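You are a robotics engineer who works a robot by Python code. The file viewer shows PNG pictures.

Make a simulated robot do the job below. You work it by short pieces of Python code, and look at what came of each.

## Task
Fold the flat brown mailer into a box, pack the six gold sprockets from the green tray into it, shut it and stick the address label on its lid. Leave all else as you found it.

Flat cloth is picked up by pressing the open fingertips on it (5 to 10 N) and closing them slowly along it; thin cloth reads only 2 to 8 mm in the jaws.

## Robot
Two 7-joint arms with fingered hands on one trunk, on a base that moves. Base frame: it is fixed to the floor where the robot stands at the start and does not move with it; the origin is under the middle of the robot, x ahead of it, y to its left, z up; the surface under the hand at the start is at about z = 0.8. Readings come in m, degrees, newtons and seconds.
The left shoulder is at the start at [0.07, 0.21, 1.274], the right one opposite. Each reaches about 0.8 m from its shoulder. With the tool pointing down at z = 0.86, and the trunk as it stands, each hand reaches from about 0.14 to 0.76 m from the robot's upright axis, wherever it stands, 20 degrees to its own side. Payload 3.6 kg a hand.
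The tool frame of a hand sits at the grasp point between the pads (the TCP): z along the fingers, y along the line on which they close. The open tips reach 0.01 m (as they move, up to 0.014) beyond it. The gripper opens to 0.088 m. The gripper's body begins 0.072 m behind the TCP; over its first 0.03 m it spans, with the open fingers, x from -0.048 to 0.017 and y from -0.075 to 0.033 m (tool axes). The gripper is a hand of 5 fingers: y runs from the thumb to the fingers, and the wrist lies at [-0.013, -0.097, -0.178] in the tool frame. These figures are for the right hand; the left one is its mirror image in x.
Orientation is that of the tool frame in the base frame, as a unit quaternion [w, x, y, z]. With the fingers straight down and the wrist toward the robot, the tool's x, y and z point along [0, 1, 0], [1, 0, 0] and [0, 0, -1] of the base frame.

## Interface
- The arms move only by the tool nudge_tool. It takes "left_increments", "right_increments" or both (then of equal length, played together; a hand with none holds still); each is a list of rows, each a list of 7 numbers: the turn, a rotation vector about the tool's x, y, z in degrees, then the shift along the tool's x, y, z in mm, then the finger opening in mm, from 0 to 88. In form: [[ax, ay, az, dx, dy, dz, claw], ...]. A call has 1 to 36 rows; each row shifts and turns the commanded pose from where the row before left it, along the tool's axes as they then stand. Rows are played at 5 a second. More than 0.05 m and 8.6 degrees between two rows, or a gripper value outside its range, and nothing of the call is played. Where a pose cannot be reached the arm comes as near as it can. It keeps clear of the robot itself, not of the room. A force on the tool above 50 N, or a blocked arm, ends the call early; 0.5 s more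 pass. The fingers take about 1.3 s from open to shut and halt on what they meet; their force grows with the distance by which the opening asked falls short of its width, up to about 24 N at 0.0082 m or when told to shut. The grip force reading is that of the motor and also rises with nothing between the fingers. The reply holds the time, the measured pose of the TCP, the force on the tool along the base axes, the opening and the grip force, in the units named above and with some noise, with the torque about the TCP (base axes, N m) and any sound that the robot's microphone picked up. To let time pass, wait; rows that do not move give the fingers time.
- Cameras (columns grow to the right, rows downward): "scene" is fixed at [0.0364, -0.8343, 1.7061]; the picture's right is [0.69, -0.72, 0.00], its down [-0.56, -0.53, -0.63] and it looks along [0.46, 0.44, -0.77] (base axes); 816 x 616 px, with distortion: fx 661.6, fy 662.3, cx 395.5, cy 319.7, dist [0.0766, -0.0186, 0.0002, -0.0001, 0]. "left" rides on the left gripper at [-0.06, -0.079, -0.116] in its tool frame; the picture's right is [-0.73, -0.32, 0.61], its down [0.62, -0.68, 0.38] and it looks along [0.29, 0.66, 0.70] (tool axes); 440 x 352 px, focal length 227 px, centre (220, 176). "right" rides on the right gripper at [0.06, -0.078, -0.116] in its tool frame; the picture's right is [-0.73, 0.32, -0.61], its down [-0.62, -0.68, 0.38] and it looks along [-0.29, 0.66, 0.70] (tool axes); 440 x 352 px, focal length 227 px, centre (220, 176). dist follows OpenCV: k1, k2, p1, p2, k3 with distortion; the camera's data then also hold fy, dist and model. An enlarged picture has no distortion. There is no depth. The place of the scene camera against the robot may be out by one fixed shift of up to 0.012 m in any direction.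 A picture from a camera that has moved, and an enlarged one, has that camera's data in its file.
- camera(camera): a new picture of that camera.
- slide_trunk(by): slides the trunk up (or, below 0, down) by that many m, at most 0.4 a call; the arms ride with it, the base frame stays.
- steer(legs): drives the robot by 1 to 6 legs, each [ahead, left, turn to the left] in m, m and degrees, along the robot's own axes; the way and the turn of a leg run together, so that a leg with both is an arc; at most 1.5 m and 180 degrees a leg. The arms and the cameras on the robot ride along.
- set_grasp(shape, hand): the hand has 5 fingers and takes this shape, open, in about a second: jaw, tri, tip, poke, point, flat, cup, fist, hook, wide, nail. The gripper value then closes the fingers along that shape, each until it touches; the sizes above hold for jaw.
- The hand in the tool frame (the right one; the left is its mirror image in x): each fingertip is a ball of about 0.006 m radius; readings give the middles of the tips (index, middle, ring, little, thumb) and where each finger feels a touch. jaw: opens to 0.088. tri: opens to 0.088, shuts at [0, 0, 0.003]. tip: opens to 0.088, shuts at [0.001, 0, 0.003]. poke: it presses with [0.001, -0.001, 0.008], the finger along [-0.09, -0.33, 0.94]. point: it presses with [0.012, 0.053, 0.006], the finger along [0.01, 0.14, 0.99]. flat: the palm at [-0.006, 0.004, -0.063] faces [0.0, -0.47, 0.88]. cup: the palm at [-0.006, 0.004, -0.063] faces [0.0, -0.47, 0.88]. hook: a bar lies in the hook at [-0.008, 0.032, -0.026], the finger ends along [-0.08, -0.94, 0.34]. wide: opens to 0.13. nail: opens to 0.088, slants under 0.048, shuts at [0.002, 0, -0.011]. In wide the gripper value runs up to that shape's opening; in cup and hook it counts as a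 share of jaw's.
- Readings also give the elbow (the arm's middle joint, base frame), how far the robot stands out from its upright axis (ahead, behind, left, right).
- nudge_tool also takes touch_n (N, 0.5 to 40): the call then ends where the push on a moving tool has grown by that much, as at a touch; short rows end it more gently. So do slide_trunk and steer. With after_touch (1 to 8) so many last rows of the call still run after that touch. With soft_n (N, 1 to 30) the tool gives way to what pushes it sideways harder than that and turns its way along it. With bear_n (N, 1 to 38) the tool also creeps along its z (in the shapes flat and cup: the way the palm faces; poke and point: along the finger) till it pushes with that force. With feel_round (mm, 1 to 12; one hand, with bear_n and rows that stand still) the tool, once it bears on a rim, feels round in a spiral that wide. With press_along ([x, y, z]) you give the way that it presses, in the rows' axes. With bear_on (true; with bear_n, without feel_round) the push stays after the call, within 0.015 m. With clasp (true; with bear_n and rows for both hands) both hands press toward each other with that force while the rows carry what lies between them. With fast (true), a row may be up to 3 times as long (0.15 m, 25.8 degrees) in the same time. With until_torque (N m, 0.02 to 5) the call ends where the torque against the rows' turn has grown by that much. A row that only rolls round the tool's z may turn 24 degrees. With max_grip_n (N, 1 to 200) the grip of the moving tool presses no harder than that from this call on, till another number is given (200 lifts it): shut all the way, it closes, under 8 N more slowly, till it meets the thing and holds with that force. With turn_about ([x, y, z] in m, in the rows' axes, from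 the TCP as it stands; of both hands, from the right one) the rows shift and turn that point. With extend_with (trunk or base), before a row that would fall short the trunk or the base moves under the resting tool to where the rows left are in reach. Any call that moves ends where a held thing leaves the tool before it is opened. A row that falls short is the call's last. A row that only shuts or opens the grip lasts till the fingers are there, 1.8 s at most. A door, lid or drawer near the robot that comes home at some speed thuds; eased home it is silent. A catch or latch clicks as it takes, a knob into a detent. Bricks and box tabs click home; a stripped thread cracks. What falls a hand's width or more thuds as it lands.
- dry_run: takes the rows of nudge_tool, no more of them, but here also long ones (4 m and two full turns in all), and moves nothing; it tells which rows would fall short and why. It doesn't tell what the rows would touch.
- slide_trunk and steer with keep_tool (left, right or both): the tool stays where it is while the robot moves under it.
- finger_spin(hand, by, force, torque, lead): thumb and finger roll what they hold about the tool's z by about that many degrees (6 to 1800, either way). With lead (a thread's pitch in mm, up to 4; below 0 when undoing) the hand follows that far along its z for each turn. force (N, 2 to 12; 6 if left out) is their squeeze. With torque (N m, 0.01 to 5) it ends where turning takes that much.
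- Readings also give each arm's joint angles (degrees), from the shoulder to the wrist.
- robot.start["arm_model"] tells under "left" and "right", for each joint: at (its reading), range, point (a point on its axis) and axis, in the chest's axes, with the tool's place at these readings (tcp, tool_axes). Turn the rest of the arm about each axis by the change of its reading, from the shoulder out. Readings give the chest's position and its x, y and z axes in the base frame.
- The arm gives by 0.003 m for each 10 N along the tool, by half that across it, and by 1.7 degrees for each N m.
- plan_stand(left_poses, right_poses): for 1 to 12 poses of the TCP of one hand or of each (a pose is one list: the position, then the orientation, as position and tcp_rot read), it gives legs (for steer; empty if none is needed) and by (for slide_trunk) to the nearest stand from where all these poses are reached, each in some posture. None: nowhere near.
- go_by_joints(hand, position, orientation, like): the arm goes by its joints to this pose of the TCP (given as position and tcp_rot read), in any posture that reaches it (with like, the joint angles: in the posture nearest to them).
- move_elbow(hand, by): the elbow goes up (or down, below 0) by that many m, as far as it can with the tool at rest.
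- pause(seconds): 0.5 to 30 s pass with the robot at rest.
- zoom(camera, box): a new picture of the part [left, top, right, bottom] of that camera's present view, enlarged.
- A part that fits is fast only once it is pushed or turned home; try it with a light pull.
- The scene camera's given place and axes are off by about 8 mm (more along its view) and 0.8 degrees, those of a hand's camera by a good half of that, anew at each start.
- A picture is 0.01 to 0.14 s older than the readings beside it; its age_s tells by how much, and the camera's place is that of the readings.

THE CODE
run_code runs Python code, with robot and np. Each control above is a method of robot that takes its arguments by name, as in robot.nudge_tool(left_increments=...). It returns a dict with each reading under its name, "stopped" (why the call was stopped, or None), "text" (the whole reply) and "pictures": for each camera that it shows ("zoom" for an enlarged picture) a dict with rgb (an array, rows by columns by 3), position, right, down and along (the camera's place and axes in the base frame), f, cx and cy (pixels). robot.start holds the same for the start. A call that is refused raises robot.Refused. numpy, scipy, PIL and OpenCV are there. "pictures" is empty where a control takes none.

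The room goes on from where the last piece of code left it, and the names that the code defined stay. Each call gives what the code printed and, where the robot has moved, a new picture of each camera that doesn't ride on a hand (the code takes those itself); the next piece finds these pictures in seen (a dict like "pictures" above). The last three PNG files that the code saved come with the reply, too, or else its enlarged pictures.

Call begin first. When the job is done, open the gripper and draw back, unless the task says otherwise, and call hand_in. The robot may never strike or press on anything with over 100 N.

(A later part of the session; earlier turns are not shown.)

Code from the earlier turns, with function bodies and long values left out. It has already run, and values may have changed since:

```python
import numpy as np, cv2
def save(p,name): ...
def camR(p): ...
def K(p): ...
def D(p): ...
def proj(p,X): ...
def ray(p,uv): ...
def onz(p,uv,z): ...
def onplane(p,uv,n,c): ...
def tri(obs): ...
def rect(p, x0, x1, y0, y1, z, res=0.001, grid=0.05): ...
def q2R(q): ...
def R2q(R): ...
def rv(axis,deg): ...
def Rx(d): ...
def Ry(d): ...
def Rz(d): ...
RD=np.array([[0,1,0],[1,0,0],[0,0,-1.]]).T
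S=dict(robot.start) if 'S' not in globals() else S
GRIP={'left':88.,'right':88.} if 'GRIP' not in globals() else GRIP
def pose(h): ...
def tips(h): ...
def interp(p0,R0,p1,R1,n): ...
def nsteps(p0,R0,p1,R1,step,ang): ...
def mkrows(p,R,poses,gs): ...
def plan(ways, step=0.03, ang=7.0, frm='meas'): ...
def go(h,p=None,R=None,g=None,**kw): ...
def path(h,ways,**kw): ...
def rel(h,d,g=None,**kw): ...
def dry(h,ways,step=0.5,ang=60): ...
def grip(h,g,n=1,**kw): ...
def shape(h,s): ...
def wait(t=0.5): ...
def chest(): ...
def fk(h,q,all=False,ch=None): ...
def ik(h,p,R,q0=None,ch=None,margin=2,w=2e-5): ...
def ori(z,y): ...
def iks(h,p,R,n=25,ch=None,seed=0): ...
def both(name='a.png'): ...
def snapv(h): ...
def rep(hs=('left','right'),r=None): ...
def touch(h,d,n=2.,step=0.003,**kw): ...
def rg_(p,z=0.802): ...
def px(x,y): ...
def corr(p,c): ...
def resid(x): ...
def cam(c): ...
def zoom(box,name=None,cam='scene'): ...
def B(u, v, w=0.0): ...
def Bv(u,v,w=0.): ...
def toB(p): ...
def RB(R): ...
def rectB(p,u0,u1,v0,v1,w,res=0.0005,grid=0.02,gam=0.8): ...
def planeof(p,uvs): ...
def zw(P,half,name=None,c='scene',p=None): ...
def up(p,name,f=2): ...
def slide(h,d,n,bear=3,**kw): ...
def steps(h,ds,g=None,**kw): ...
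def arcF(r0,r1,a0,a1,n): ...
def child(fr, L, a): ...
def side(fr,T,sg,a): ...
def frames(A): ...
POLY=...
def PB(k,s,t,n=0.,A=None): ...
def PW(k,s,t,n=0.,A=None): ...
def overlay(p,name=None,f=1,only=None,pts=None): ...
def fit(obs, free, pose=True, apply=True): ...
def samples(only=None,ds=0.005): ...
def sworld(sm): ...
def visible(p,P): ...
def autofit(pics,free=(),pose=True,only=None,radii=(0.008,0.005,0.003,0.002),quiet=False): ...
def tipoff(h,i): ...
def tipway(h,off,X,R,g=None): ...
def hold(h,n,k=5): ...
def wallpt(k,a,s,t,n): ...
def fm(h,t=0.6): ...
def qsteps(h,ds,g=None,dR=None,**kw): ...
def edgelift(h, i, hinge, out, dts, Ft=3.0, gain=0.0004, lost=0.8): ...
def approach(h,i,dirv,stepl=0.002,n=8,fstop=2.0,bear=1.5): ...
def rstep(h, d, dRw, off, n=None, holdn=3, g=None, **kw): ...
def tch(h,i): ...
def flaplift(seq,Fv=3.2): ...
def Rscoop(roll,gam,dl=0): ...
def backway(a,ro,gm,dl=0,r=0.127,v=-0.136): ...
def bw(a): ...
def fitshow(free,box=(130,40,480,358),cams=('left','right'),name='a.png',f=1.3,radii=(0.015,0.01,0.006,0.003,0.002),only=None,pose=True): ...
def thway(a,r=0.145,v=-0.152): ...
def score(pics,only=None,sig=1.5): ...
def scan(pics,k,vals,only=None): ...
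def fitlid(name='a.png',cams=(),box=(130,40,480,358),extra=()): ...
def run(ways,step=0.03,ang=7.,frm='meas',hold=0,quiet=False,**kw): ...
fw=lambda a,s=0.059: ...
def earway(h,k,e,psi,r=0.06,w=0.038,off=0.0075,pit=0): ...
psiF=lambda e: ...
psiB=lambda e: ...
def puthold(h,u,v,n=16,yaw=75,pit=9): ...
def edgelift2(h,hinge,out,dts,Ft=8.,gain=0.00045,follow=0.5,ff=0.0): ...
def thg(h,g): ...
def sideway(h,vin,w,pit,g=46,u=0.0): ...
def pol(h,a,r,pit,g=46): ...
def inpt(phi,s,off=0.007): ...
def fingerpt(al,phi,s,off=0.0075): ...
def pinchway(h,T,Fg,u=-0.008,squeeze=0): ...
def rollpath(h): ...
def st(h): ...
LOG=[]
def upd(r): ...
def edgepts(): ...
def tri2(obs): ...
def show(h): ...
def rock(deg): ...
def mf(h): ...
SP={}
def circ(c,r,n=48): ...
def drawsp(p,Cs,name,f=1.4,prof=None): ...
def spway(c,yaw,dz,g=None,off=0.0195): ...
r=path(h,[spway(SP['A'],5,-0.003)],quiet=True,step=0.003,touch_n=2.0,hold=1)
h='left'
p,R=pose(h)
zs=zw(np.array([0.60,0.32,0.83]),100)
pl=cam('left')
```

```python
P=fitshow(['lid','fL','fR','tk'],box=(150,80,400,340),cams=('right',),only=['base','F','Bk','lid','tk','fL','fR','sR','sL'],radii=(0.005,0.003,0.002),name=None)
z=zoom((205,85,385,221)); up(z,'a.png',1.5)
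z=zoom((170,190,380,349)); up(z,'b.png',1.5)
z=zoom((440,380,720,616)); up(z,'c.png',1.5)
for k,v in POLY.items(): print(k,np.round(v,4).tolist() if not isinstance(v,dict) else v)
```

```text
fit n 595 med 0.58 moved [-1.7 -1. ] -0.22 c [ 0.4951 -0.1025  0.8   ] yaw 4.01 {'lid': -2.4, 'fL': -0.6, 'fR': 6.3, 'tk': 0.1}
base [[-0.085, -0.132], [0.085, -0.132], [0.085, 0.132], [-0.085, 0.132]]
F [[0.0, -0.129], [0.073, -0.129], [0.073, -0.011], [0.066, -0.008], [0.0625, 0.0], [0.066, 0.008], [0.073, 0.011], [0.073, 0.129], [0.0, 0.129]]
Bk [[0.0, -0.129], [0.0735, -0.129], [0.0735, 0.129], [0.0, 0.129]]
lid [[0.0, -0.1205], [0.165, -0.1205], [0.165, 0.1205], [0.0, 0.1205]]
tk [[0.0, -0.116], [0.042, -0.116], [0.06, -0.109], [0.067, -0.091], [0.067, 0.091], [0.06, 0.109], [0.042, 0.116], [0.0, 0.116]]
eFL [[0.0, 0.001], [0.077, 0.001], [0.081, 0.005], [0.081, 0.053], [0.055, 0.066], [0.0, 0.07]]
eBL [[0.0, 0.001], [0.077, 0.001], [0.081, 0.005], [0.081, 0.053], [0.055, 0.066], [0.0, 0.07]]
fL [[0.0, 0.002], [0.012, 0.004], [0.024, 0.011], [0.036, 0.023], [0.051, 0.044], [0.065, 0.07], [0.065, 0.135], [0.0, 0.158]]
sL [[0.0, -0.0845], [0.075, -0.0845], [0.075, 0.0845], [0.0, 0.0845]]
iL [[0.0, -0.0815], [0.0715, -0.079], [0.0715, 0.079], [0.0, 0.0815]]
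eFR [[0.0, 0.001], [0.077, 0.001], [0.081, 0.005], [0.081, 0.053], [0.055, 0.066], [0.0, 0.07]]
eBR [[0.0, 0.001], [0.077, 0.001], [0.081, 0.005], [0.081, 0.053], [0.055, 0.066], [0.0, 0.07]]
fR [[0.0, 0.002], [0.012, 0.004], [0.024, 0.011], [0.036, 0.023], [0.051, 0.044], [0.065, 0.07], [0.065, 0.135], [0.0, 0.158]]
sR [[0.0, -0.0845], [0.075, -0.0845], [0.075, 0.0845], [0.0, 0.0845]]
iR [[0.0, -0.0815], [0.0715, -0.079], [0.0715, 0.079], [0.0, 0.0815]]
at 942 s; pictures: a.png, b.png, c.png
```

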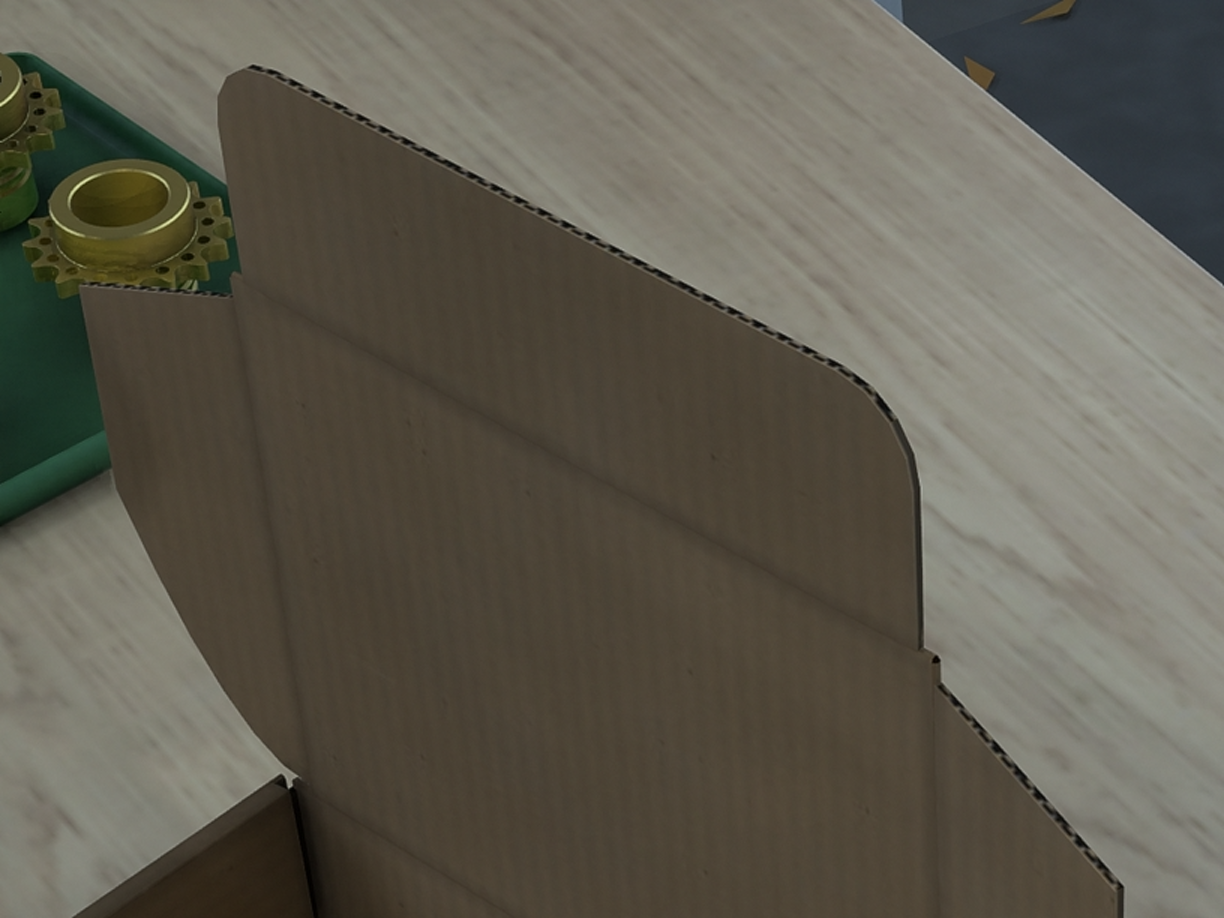

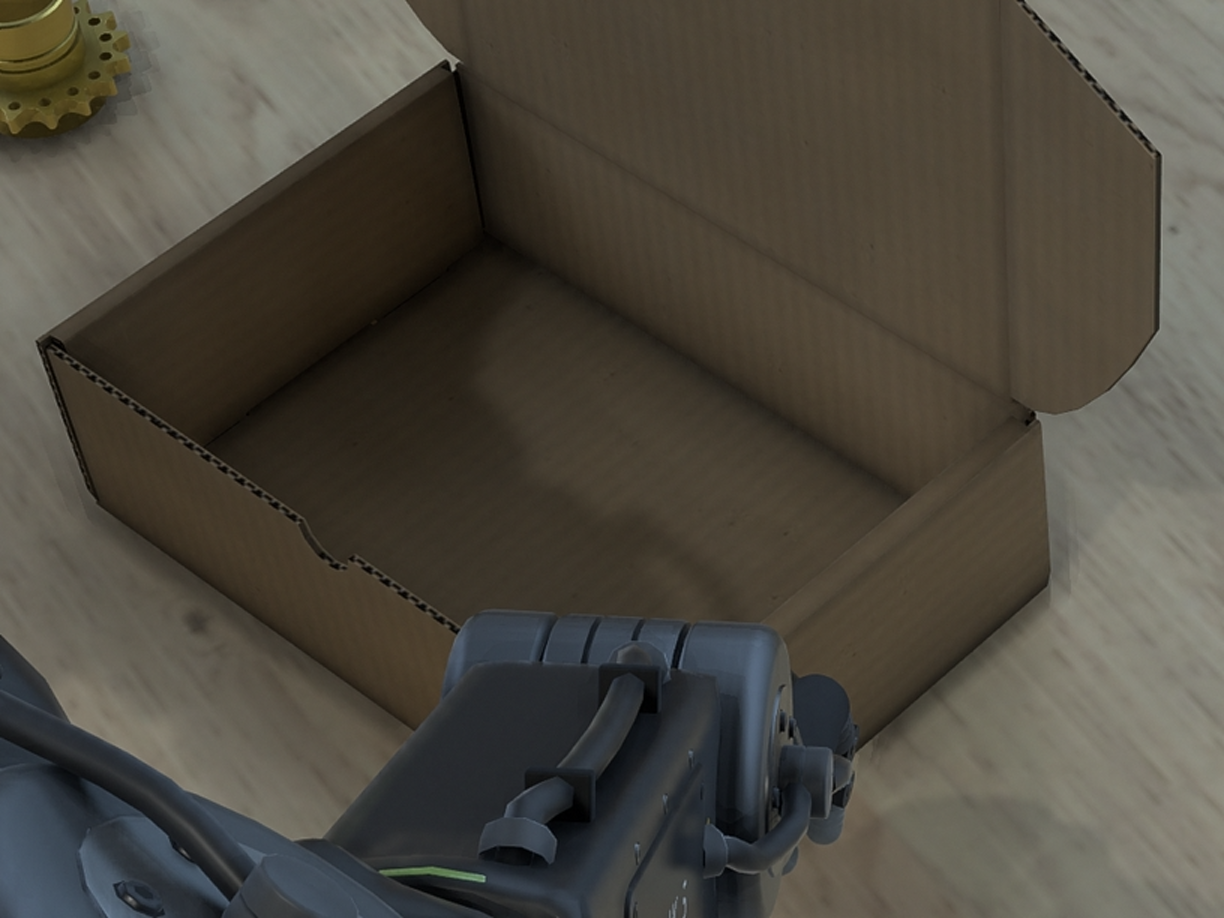

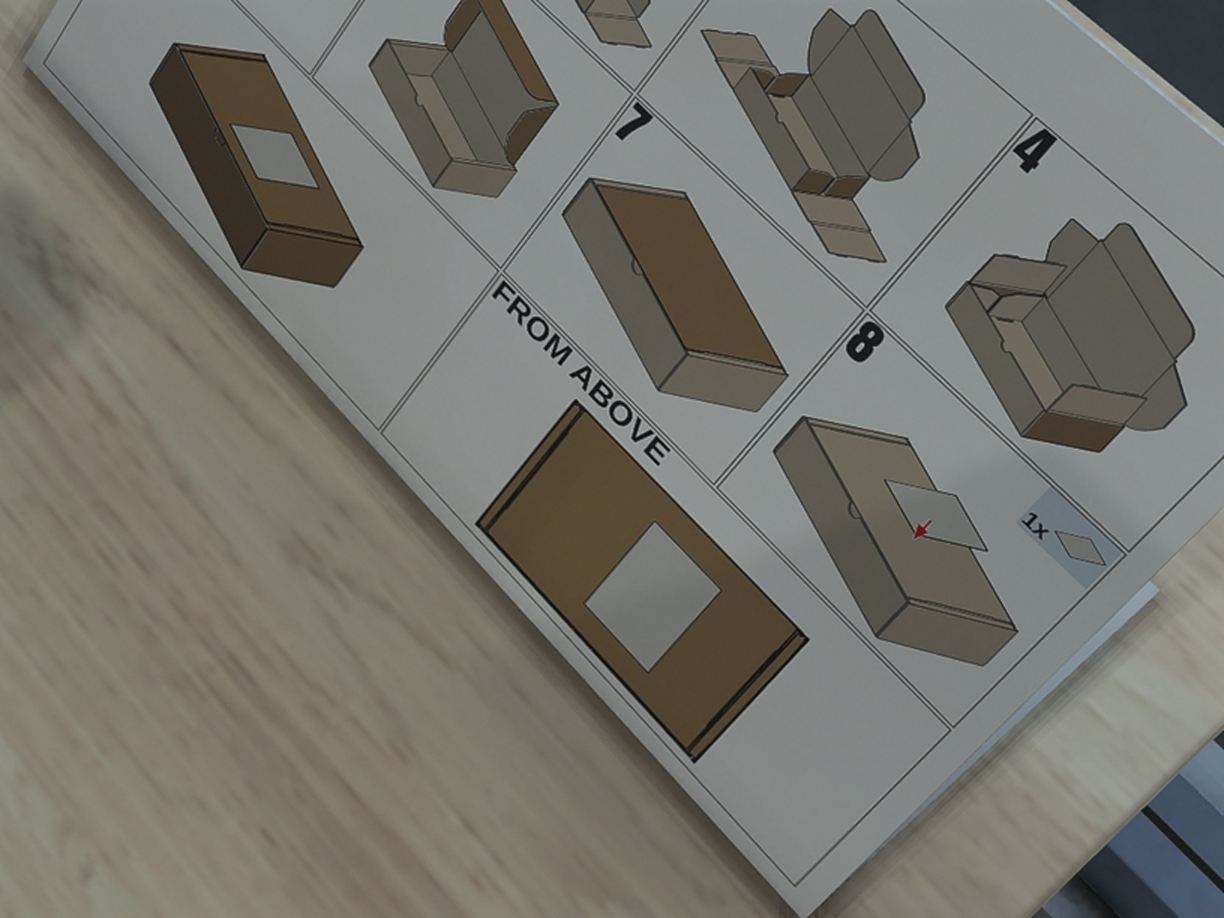

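```python
def borefit(p,c,r=0.0163,rng=0.006):
    g=cv2.GaussianBlur(np.asarray(p['rgb']).astype(np.float32).mean(2),(0,0),1.0)
    from scipy.ndimage import map_coordinates as mc
    def sc(x):
        cc=np.array([c[0]+x[0],c[1]+x[1],c[2]]); qo=proj(p,circ(cc,r+0.0022,72)); qi=proj(p,circ(cc,r-0.0012,72))
        return np.mean(np.clip(mc(g,qo[:,::-1].T,order=1)-mc(g,qi[:,::-1].T,order=1),-40,40))
    best=max(((sc((a,b)),a,b) for a in np.arange(-rng,rng+1e-9,0.001) for b in np.arange(-rng,rng+1e-9,0.001)))
    best=max(((sc((a,b)),a,b) for a in best[1]+np.arange(-1,1.1,.25)*0.001 for b in best[2]+np.arange(-1,1.1,.25)*0.001))
    return np.array([c[0]+best[1],c[1]+best[2],c[2]]),best[0]
for k in 'BCDEF':
    c,s=borefit(zs,SP[k]); print(k,SP[k].round(4),c.round(4),round(s,1))
h='left'
def tw(c,yaw,dz,g=None): return (np.array(c)+np.array([0,0,dz]),Rz(yaw)@RD,g)
k='B'
print(dry(h,[tw(SP[k],-10,0.06),tw(SP[k],-10,0)])['text'][:200])
path(h,[tw(SP[k],-10,0.08,62),tw(SP[k],-10,0.035,62)],quiet=True,hold=2); rep(h)
zl=zw(SP[k]+[0,0,-0.01],75,c='left'); c,s=borefit(zl,SP[k]); print(c.round(4),s); drawsp(zl,[c],'a.png',2)
```

```text
B [0.6406 0.332  0.851 ] [0.6401 0.3308 0.851 ] 25.2
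C [0.7363 0.328  0.851 ] [0.7353 0.3268 0.851 ] 25.4
D [0.5452 0.4281 0.851 ] [0.5492 0.4306 0.851 ] 19.0
E [0.643  0.4276 0.851 ] [0.643  0.4271 0.851 ] 37.5
F [0.7419 0.4278 0.851 ] [0.7389 0.4233 0.851 ] 33.4
every row is in reach
left fingertips at the last pose, as now bent (base frame): [[0.674, 0.319, 0.85], [0.678, 0.334, 0.85], [0.638, 0.354, 0.899], [0.64, 0.363, 0.905], [0.604, 0.339, 0.85]]
every row is in reach
left fingertips at the last pose, as now bent (base frame): [[0.674, 0.319, 0.85], [0.678, 0.334, 0.85], [0.638, 0.354, 0.899], [0.64, 0.363, 0.905], [0.604, 0.339, 0.85]]
L p [0.6415 0.3322 0.8876] F [-0.2, 0.0, 0.4] op 0.0633 gf 0.1 J [ 59  74 -96  96  40 -25  53]
   stop: None | left_mean force: [0.85, 0.24, -0.78] ; right_mean force: [-0.39, 0.05, 0.61]
[0.6399 0.3303 0.851 ] 31.240562
at 944 s; pictures: scene, a.png
```

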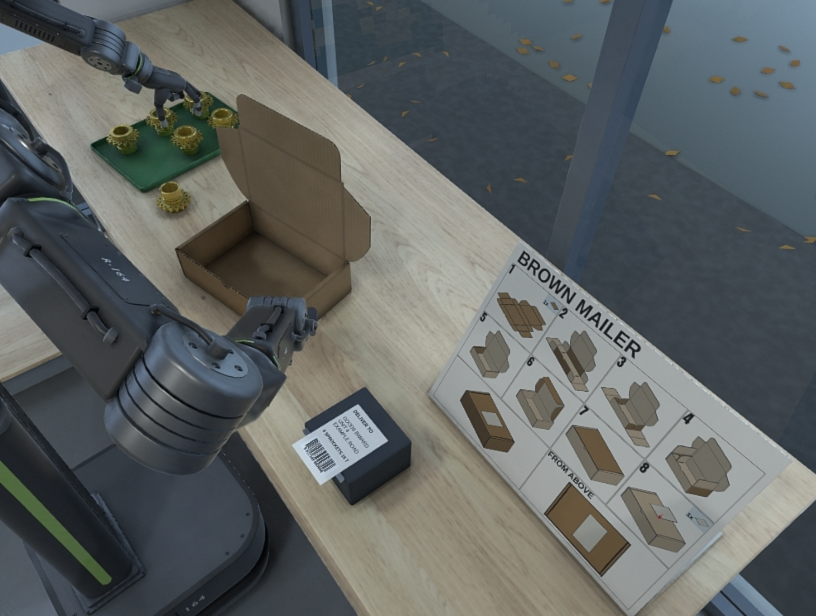

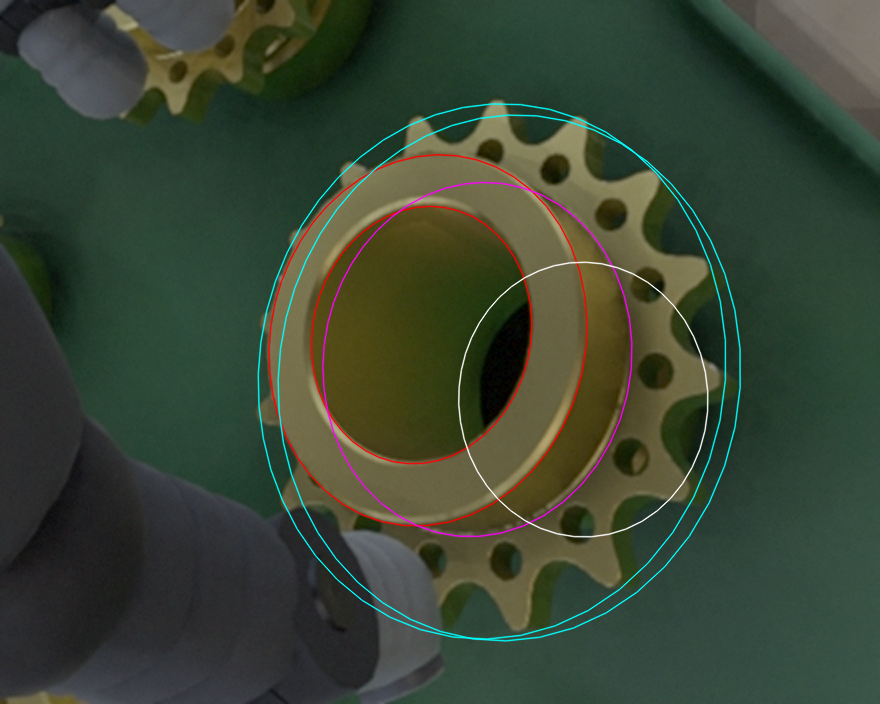

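```python
def settle(h,p,R,tol=0.0012,n=3,g=None):
    for i in range(n):
        q,_=pose(h)
        if np.linalg.norm(q-p)<tol: break
        path(h,[(p,R,g)],quiet=True,hold=2)
    return pose(h)[0]-p
h='left'; SP['B']=c.copy()
path(h,[tw(c,-10,0.012,62)],quiet=True,hold=1)
r=path(h,[tw(c,-10,-0.0015,62)],quiet=True,step=0.004,touch_n=2.0,hold=2); print(r['stopped'])
print(settle(h,*tw(c,-10,-0.002)[:2])); rep(h)
p,R=pose(h); go(h,p,R,50,quiet=True,hold=1)
upd(robot.nudge_tool(left_increments=[[0,0,0,0,0,0,30]]*5,max_grip_n=8)); GRIP[h]=30; rep(h); print(S['left_touch'], np.array(S['left_fingertips'])[[0,1,4]])
p,R=pose(h); path(h,[(p+[0,0,0.012],R)],quiet=True,step=0.004,hold=5); rep(h); print(S['left_touch'])
up(zw(c,75,c='left'),'a.png'); zw(c+[0,0,0.0],35,'b.png')
```

```text
None
[-0.0004  0.0006  0.0008]
L p [0.6395 0.3309 0.8498] F [-0.2, -0.1, 0.2] op 0.0633 gf 0.1 J [ 52  70 -94  91  32 -22  60]
   stop: None | left_mean force: [0.17, 0.08, 0.07] ; right_mean force: [-0.1, -0.28, -0.01]
L p [0.6397 0.3307 0.8497] F [0.6, 0.2, 1.4] op 0.041 gf 8.0 J [ 52  70 -94  91  32 -22  60]
   stop: stopped in row 1 (left hand): the held thing left the tool; the commanded pose is now the measured one | left_mean force: [1.46, 1.07, 0.7] ; left_touch: [[-0.0082, 0.0228, 0.0044], [0.0054, 0.022, 0.0043], -, -, [-0.0012, -0.0242, 0.0037]] ; right_mean force: [0.15, -0.67, -0.23] ; stopped in row 1 (left hand): the held thing left the tool; the commanded pose is now the measured one
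[[-0.0082, 0.0228, 0.0044], [0.0054, 0.022, 0.0043], None, None, [-0.0012, -0.0242, 0.0037]] [[-0.0066  0.0265  0.0032]
 [ 0.0068  0.0263  0.0031]
 [-0.0003 -0.0276  0.0018]]
L p [0.6388 0.3318 0.8613] F [-0.2, 0.0, -2.3] op 0.0403 gf 7.6 J [ 54  72 -94  93  34 -23  58]
   stop: None | left_mean force: [-0.09, -0.09, -2.53] ; left_touch: [[-0.0063, 0.0217, 0.0027], [0.0062, 0.0208, 0.0026], -, -, [0.0001, -0.023, 0.0017]] ; right_mean force: [0.0, -0.19, -0.01]
[[-0.0063, 0.0217, 0.0027], [0.0062, 0.0208, 0.0026], None, None, [0.0001, -0.023, 0.0017]]
at 951 s; pictures: scene, a.png, b.png
```

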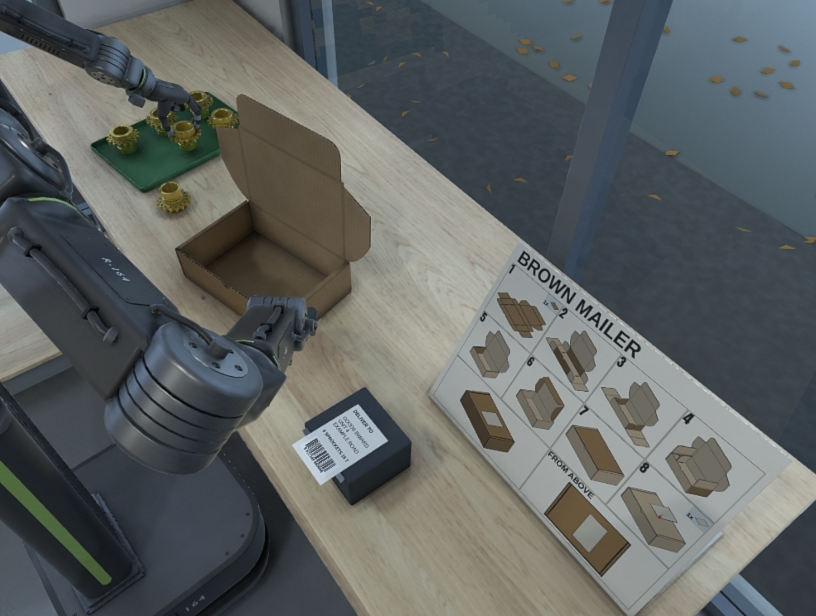

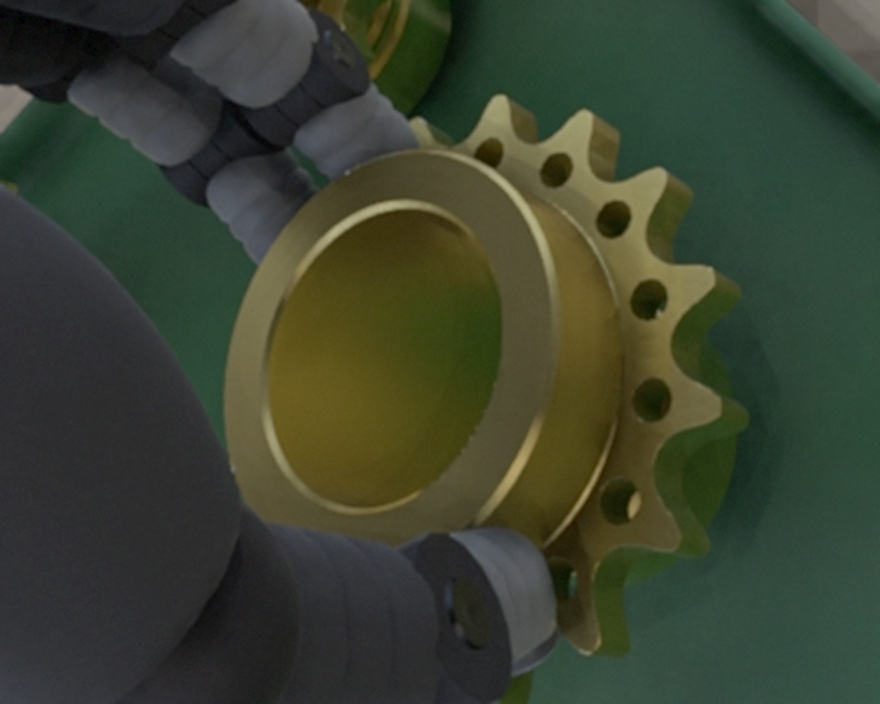

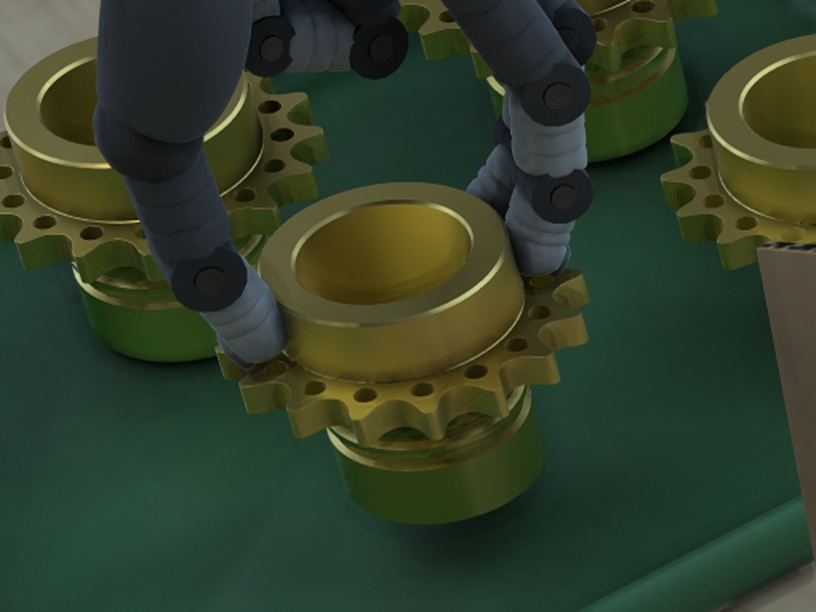

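```python
h='left'
def heldpose(h='left'):
    p,R=pose(h); pl=cam(h); z=zw(p,75,c=h,p=pl); best=None
    for dz in np.arange(-0.006,0.0061,0.0005):
        pass
    return z
z1=zoom([130,110,280,230],None,'left')
upd(robot.nudge_tool(left_increments=[[0,0,0,0,0,0,30]]*3,max_grip_n=12)); rep(h)
z1b=zoom([130,110,280,230],None,'left')
wait(5); rep(h); print(S['left_touch'])
z2=zoom([130,110,280,230],None,'left')
save(np.hstack([np.asarray(z['rgb']) for z in (z1,z1b,z2)]),'a.png')
```

```text
L p [0.6388 0.3317 0.8613] F [0.5, 0.3, -2.7] op 0.0379 gf 12.2 J [ 54  71 -94  93  34 -23  58]
   stop: None | left_mean force: [0.13, -0.25, -2.84] ; left_touch: [[-0.0065, 0.023, 0.005], [0.0055, 0.021, 0.002], -, -, [-0.0011, -0.0228, 0.0029]] ; right_mean force: [-0.27, -0.27, 0.09]
L p [0.6388 0.3317 0.8613] F [-0.6, 0.0, -1.9] op 0.0375 gf 12.5 J [ 54  71 -94  93  34 -23  58]
   stop: None | left_mean force: [-0.02, -0.02, -2.77] ; left_touch: [[-0.0074, 0.0224, 0.0044], [0.0063, 0.0215, 0.0033], -, -, [-0.0008, -0.0234, 0.0026]] ; right_mean force: [0.0, 0.18, 0.06]
[[-0.0074, 0.0224, 0.0044], [0.0063, 0.0215, 0.0033], None, None, [-0.0008, -0.0234, 0.0026]]
at 957 s; pictures: scene, a.png
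```

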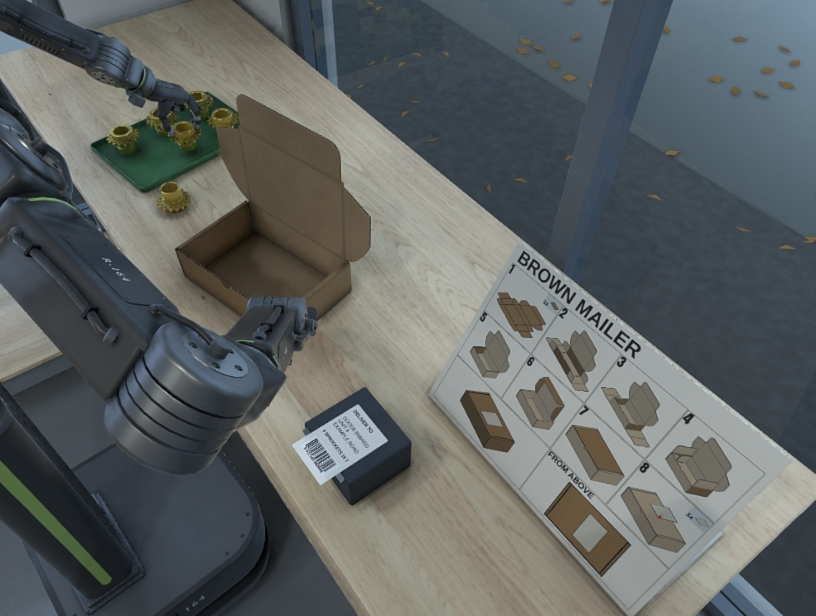

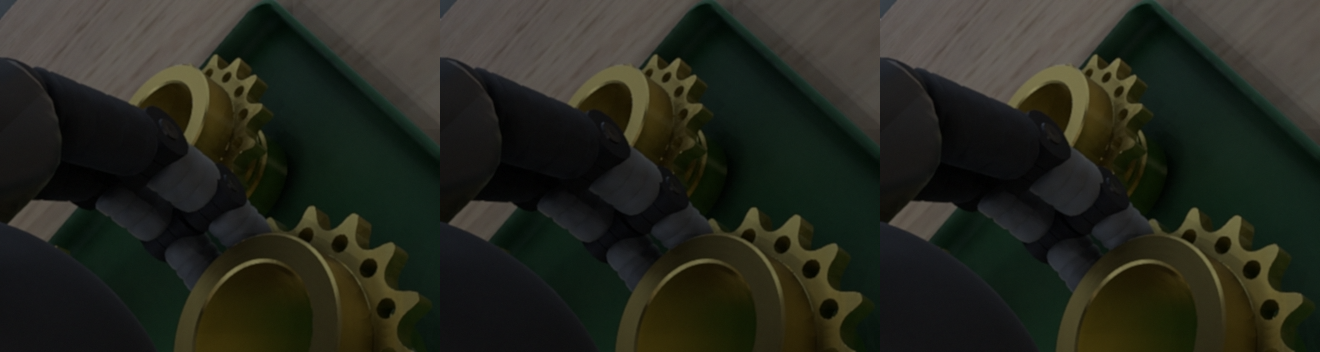

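```python
h='left'
def carry(u,v,yaw=-45):
    p,R=pose(h); Rb=RB(Rz(yaw)@RD)
    Wv=[(np.array([p[0],p[1],0.945]),R),(B(0.0,0.30,0.145),RB(Rz(-25)@RD)),(B(-0.005,0.17,0.145),RB(Rz(-35)@RD)),(B(min(u,0.015),v,0.145),Rb),(B(u-0.003*np.sign(u),v,0.11),Rb)]
    r=robot_dry(h,Wv+[(B(u,v,0.048),Rb)])
    if 'every row' not in r['text']: print(r['text']); raise RuntimeError('reach')
    path(h,Wv,quiet=True,step=0.018,ang=5,hold=2)
    return Rb
import io,contextlib
def robot_dry(h,W,**k):
    with contextlib.redirect_stdout(io.StringIO()): return dry(h,W,**k)
Rb=carry(0.037,-0.071); show(h); print(S['left_joint angles'])
P=fitshow([],box=(150,80,400,340),cams=('left','right'),only=['base','F','Bk','lid','tk','fL','fR','sR','sL'],radii=(0.004,0.003,0.002),name=None)
path(h,[(B(0.036,-0.071,0.075),Rb)],quiet=True,step=0.008,hold=2); show(h)
up(cam('left'),'a.png'); zw(B(0.03,-0.06,0.05),60,'b.png'); up(cam('right'),'c.png')
```

```text
l tcp [ 0.0325 -0.0718  0.1095] F [ 0.2 -0.2 -2.9] op 0.0373 gf 12.2 
   tips [[0.0454, -0.0962, 0.1054], [0.055, -0.0842, 0.1072], [0.044, -0.0542, 0.1635], [0.0118, -0.0528, 0.1063]] 
   touch [[0.0437, -0.0914, 0.1049], [0.0515, -0.0827, 0.1064], None, None, [0.0154, -0.0565, 0.1062]] []
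[58.4, 10.1, -94.1, 95.5, 25.0, -64.5, 63.7]
fit n 638 med 0.66 moved [1.  0.9] 0.21 c [ 0.4961 -0.1015  0.8   ] yaw 4.21 {}
l tcp [ 0.0361 -0.0716  0.0759] F [-0.4  0.2 -2.8] op 0.0369 gf 11.9 
   tips [[0.0479, -0.0951, 0.0724], [0.0585, -0.0841, 0.0739], [0.0473, -0.0536, 0.1298], [0.0175, -0.053, 0.0726]] 
   touch [[0.0468, -0.0917, 0.0717], [0.0549, -0.0819, 0.0731], None, None, [0.0195, -0.0561, 0.0728]] []
at 969 s; pictures: scene, a.png, b.png, c.png
```

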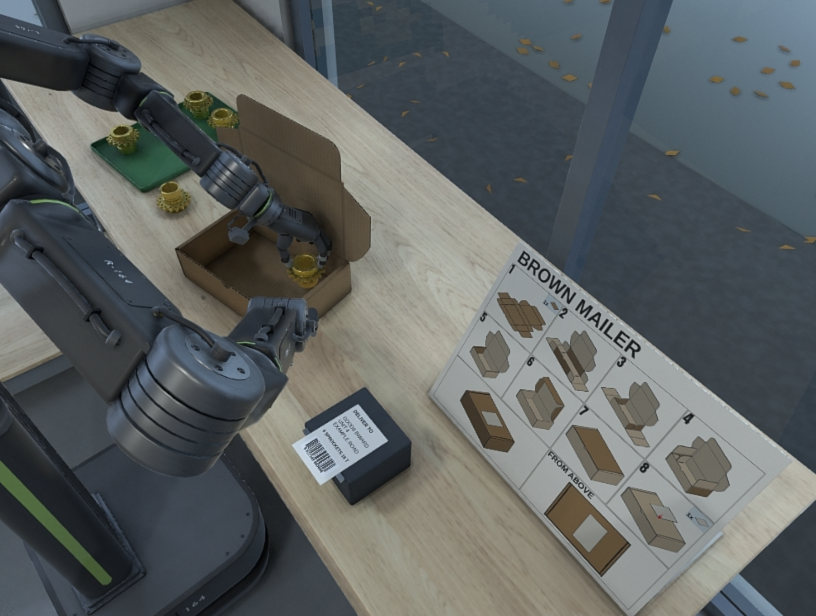

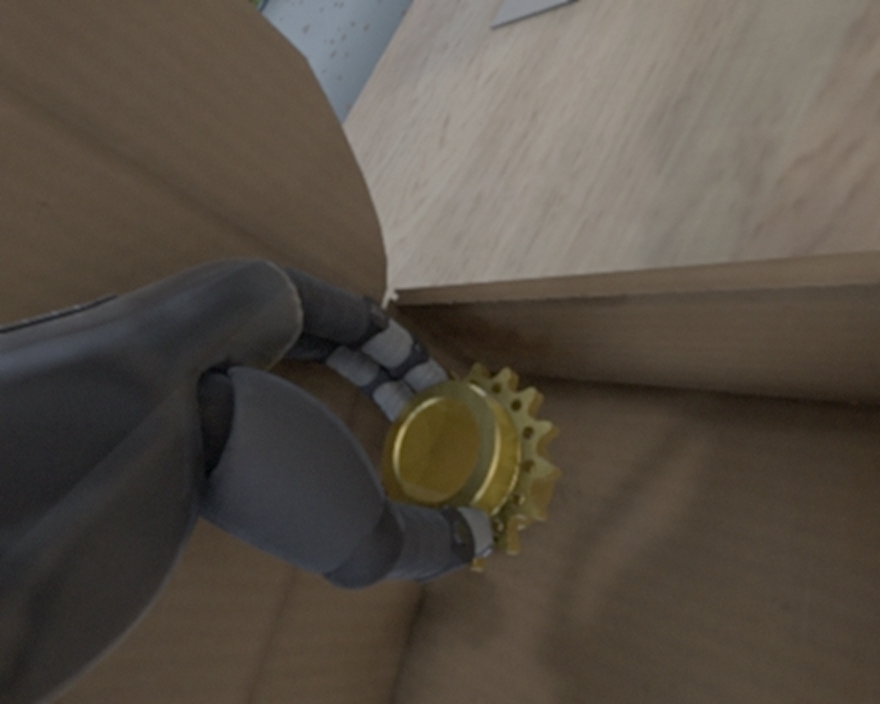

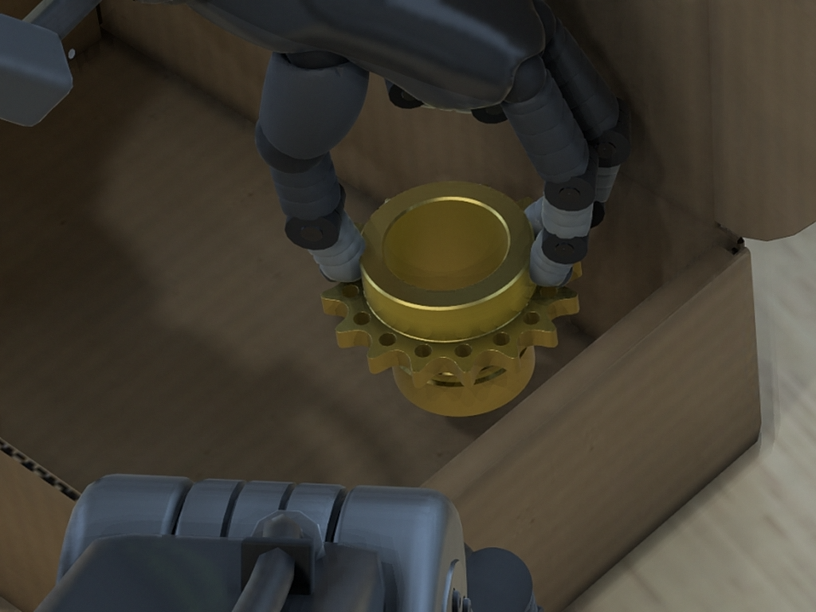

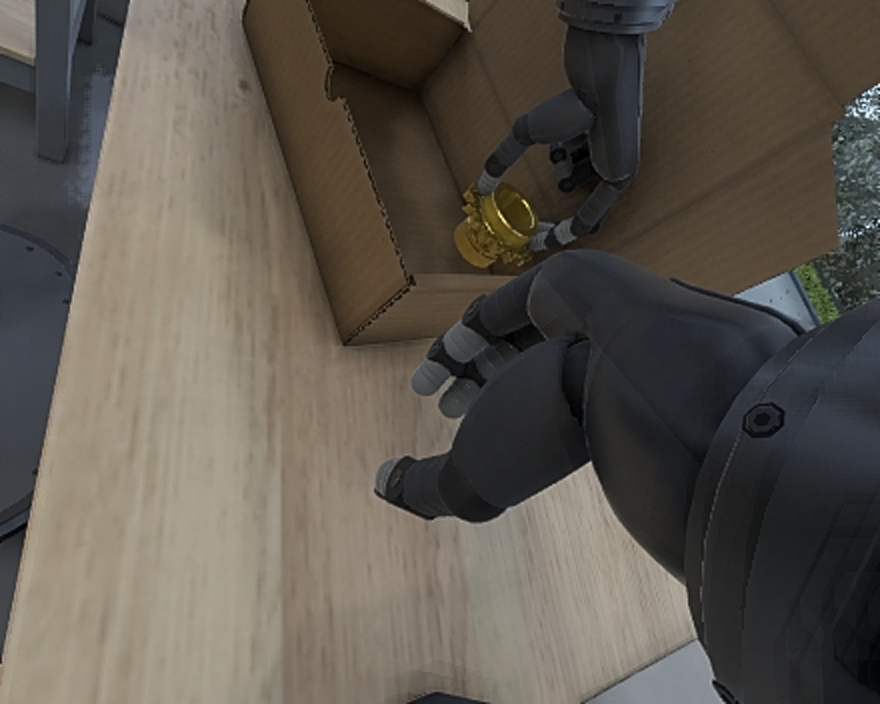

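```python
h='left'
def setdown(u,v,Rb,w0=0.054,gopen=52):
    path(h,[(B(u,v,w0),Rb)],quiet=True,step=0.006,hold=2)
    e=settle(h,B(u,v,w0),Rb); print('err',(e*1000).round(1),'F',mf(h).round(1))
    r=path(h,[(B(u,v,w0-0.012),Rb)],quiet=True,step=0.0015,touch_n=1.8); wait(0.5)
    print('down',toB(pose(h)[0]).round(4),'F',mf(h).round(1),r['stopped'] is not None)
    if mf(h)[2]<-1.5:
        p,R=pose(h); path(h,[(p-[0,0,0.0015],R)],quiet=True,hold=3); print('more',toB(pose(h)[0]).round(4),mf(h).round(1))
    p,R=pose(h); go(h,p,R,gopen,quiet=True,hold=4); print('open',S[h+'_opening'],mf(h).round(1),S[h+'_touch'] if h+'_touch' in S['text'] else None)
    path(h,[(p+[0,0,0.02],R)],quiet=True,step=0.006)
    path(h,[(B(u*0.5,v*0.9,0.14),R)],quiet=True,hold=1)
setdown(0.041,-0.071,Rb)
P=fitshow([],box=(150,80,400,340),cams=('left','right'),only=['base','F','Bk','lid','tk','fL','fR','sR','sL'],radii=(0.004,0.003,0.002),name=None)
zl=zw(B(0.041,-0.071,0.045),70,c='left'); c,s=borefit(zl,B(0.041,-0.071,0.049)); print(toB(c),s); drawsp(zl,[c],'a.png',2)
PLACED=[toB(c)]
```

```text
err [ 0.6 -0.9  0.2] F [-0.1  0.2 -2.8]
down [ 0.0412 -0.0721  0.0495] F [ 0.   0.1 -1.7] True
more [ 0.0413 -0.0722  0.049 ] [-0.   0.4  0.2]
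open 0.0543 [-0.1 -0.1  0.7] [None, [0.0041, 0.0333, 0.0103], None, None, None]
fit n 678 med 0.70 moved [ 1.2 -0.6] 0.31 c [ 0.4973 -0.1021  0.8   ] yaw 4.52 {}
[ 0.0364 -0.0661  0.049 ] 13.008067
at 979 s; pictures: scene, a.png
```

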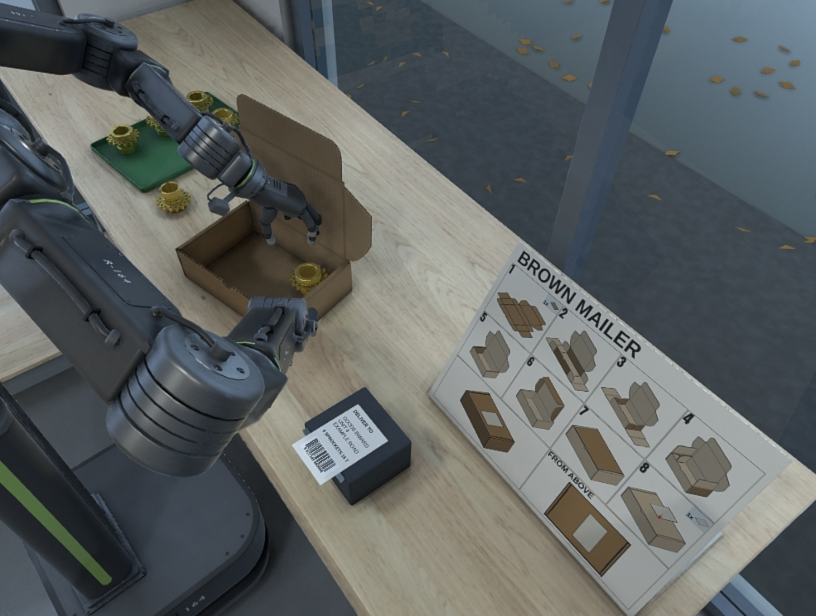

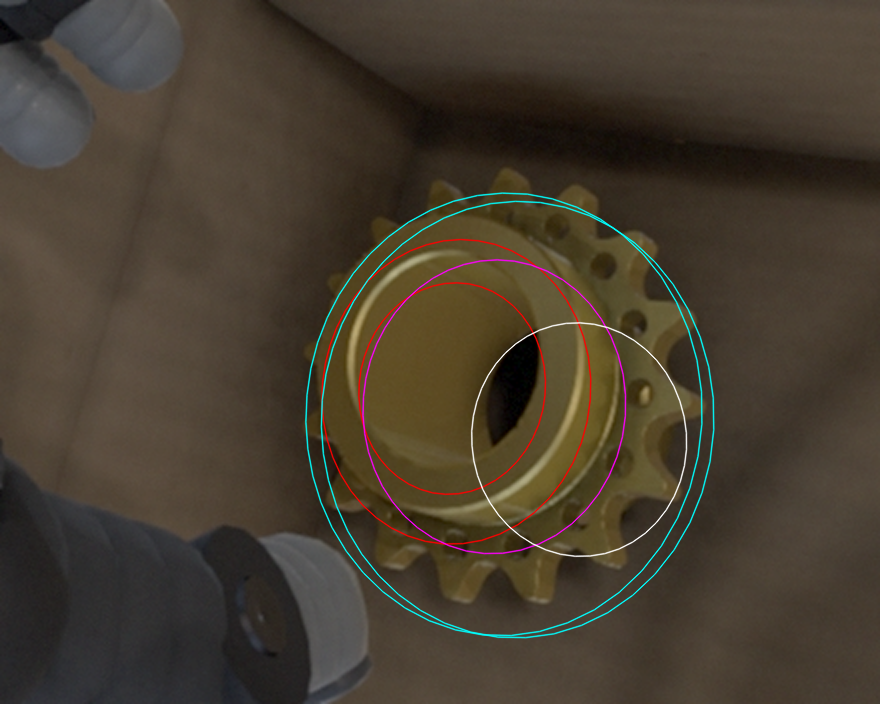

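```python
h='left'
SP['C']=np.array([0.7353,0.3268,0.851]); SP['E']=np.array([0.643,0.4271,0.851]); SP['F']=np.array([0.7389,0.4233,0.851]); SP['D']=np.array([0.5465,0.4295,0.851])
def pick(k,yaw,dz=-0.002,fit=True,gopen=62,r_=0.0163):
    c0=SP[k]
    Wv=[(B(-0.005,0.17,0.145),RB(Rz(-35)@RD),gopen),(B(0.0,0.30,0.14),RB(Rz(-25)@RD),gopen),tw(c0,yaw,0.08,gopen),tw(c0,yaw,0.035,gopen)]
    r=robot_dry(h,Wv+[tw(c0,yaw,0)])
    if 'every row' not in r['text']: print(r['text']); raise RuntimeError('reach')
    path(h,Wv,quiet=True,hold=3)
    zl=zw(c0+[0,0,-0.01],75,c='left'); c,s=borefit(zl,c0,r=r_); print(k,c0.round(4),c.round(4),round(s,1)); drawsp(zl,[c],'a.png',1.5)
    if not fit: c=c0
    if np.linalg.norm(c-c0)>0.004: raise RuntimeError('fit differs')
    path(h,[tw(c,yaw,0.012,gopen)],quiet=True,hold=2)
    r=path(h,[tw(c,yaw,dz+0.0005,gopen)],quiet=True,step=0.004,touch_n=2.0,hold=2)
    if r['stopped']: print(r['stopped']); rep(h); raise RuntimeError('touch')
    print('err',(settle(h,*tw(c,yaw,dz)[:2])*1000).round(1),mf(h).round(1))
    p,R=pose(h); go(h,p,R,gopen-12,quiet=True,hold=1)
    upd(robot.nudge_tool(left_increments=[[0,0,0,0,0,0,25]]*5,max_grip_n=8)); GRIP[h]=25
    upd(robot.nudge_tool(left_increments=[[0,0,0,0,0,0,25]]*3,max_grip_n=11))
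    print(S['left_opening'],S['left_gripper_force'],S['left_touch'])
    p,R=pose(h); path(h,[(p+[0,0,0.010],R)],quiet=True,step=0.004,hold=4)
    print('lifted',S['left_opening'],mf(h).round(1),S['left_touch'] if 'left_touch' in S['text'] else None)
    if mf(h)[2]>-1.8 or S['left_opening']<0.028: raise RuntimeError('not held')
pick('C',-10)
up(zw(pose(h)[0],75,c='left'),'b.png',1.5)
```

```text
C [0.7353 0.3268 0.851 ] [0.736 0.329 0.851] 31.0
err [-0.   0.3 -0.2] [ 0.  -0.3 -0.3]
0.0515 10.4 [[-0.005, 0.034, 0.0101], [0.0041, 0.033, 0.0093], None, None, [-0.0021, -0.0336, 0.0091]]
lifted 0.0381 [ 0.  -0.  -2.6] [[-0.0066, 0.0238, 0.0029], [0.0053, 0.0214, 0.003], None, None, [-0.0003, -0.0215, 0.003]]
at 994 s; pictures: scene, a.png, b.png
```

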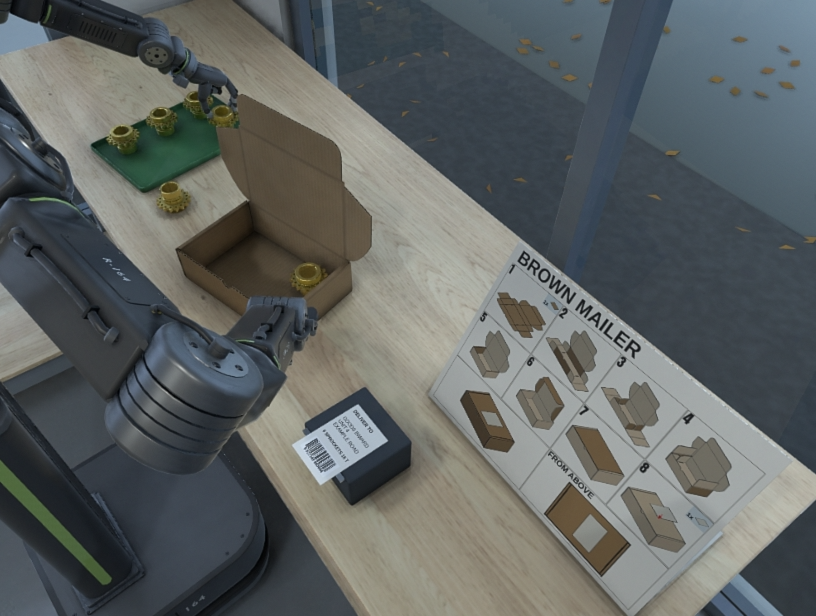

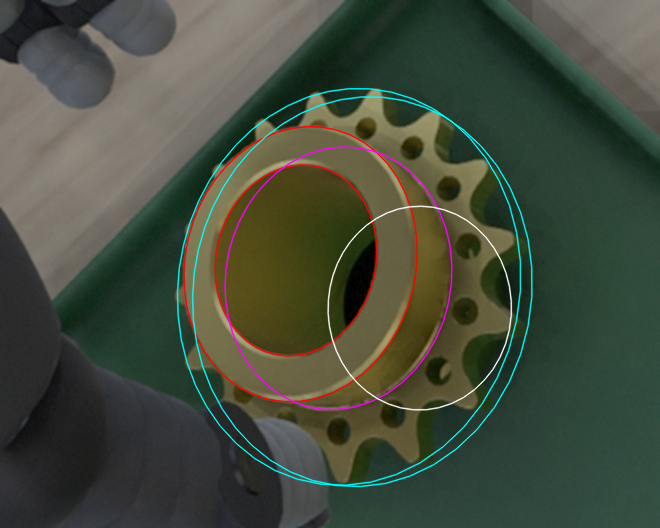

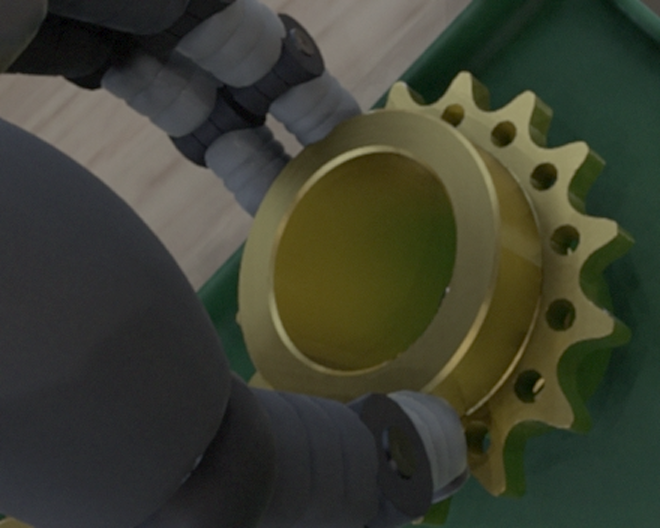

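```python
h='left'
def place(u,v,du=0.,dv=0.004,yaw=-45,w0=0.0525):
    Rb=carry(u+du,v+dv,yaw)
    print('carried',S['left_opening'],mf(h).round(1))
    path(h,[(B(u+du,v+dv,0.075),Rb)],quiet=True,step=0.008,hold=2)
    settle(h,B(u+du,v+dv,0.075),Rb)
    r=path(h,[(B(u+du,v+dv,w0),Rb)],quiet=True,step=0.003,hold=2,touch_n=2.0)
    if r['stopped']: print(r['stopped']); show(h); raise RuntimeError('touch')
    setdown(u,v,Rb,w0=w0)
place(0.041,-0.0005,du=-0.002)
zs=zw(B(0.01,0,0.04),85); drawsp(zs,[B(0.041,-0.072,0.049),B(0.041,-0.0005,0.049)],'a.png',1.3); up(cam('left'),'b.png',1.5)
```

```text
carried 0.0381 [ 0.3 -0.3 -3.3]
err [-0.1  0.3  1. ] F [-0.2  0.4 -2.2]
down [ 0.0418 -0.0007  0.0522] F [-0.4  0.7 -2. ] True
more [ 0.0417 -0.0005  0.0517] [-0.2  0.7 -0.5]
open 0.0534 [-1.   0.4 -0.2] [None, [0.0132, 0.0526, -0.031], None, None, None]
at 1016 s; pictures: scene, a.png, b.png
```

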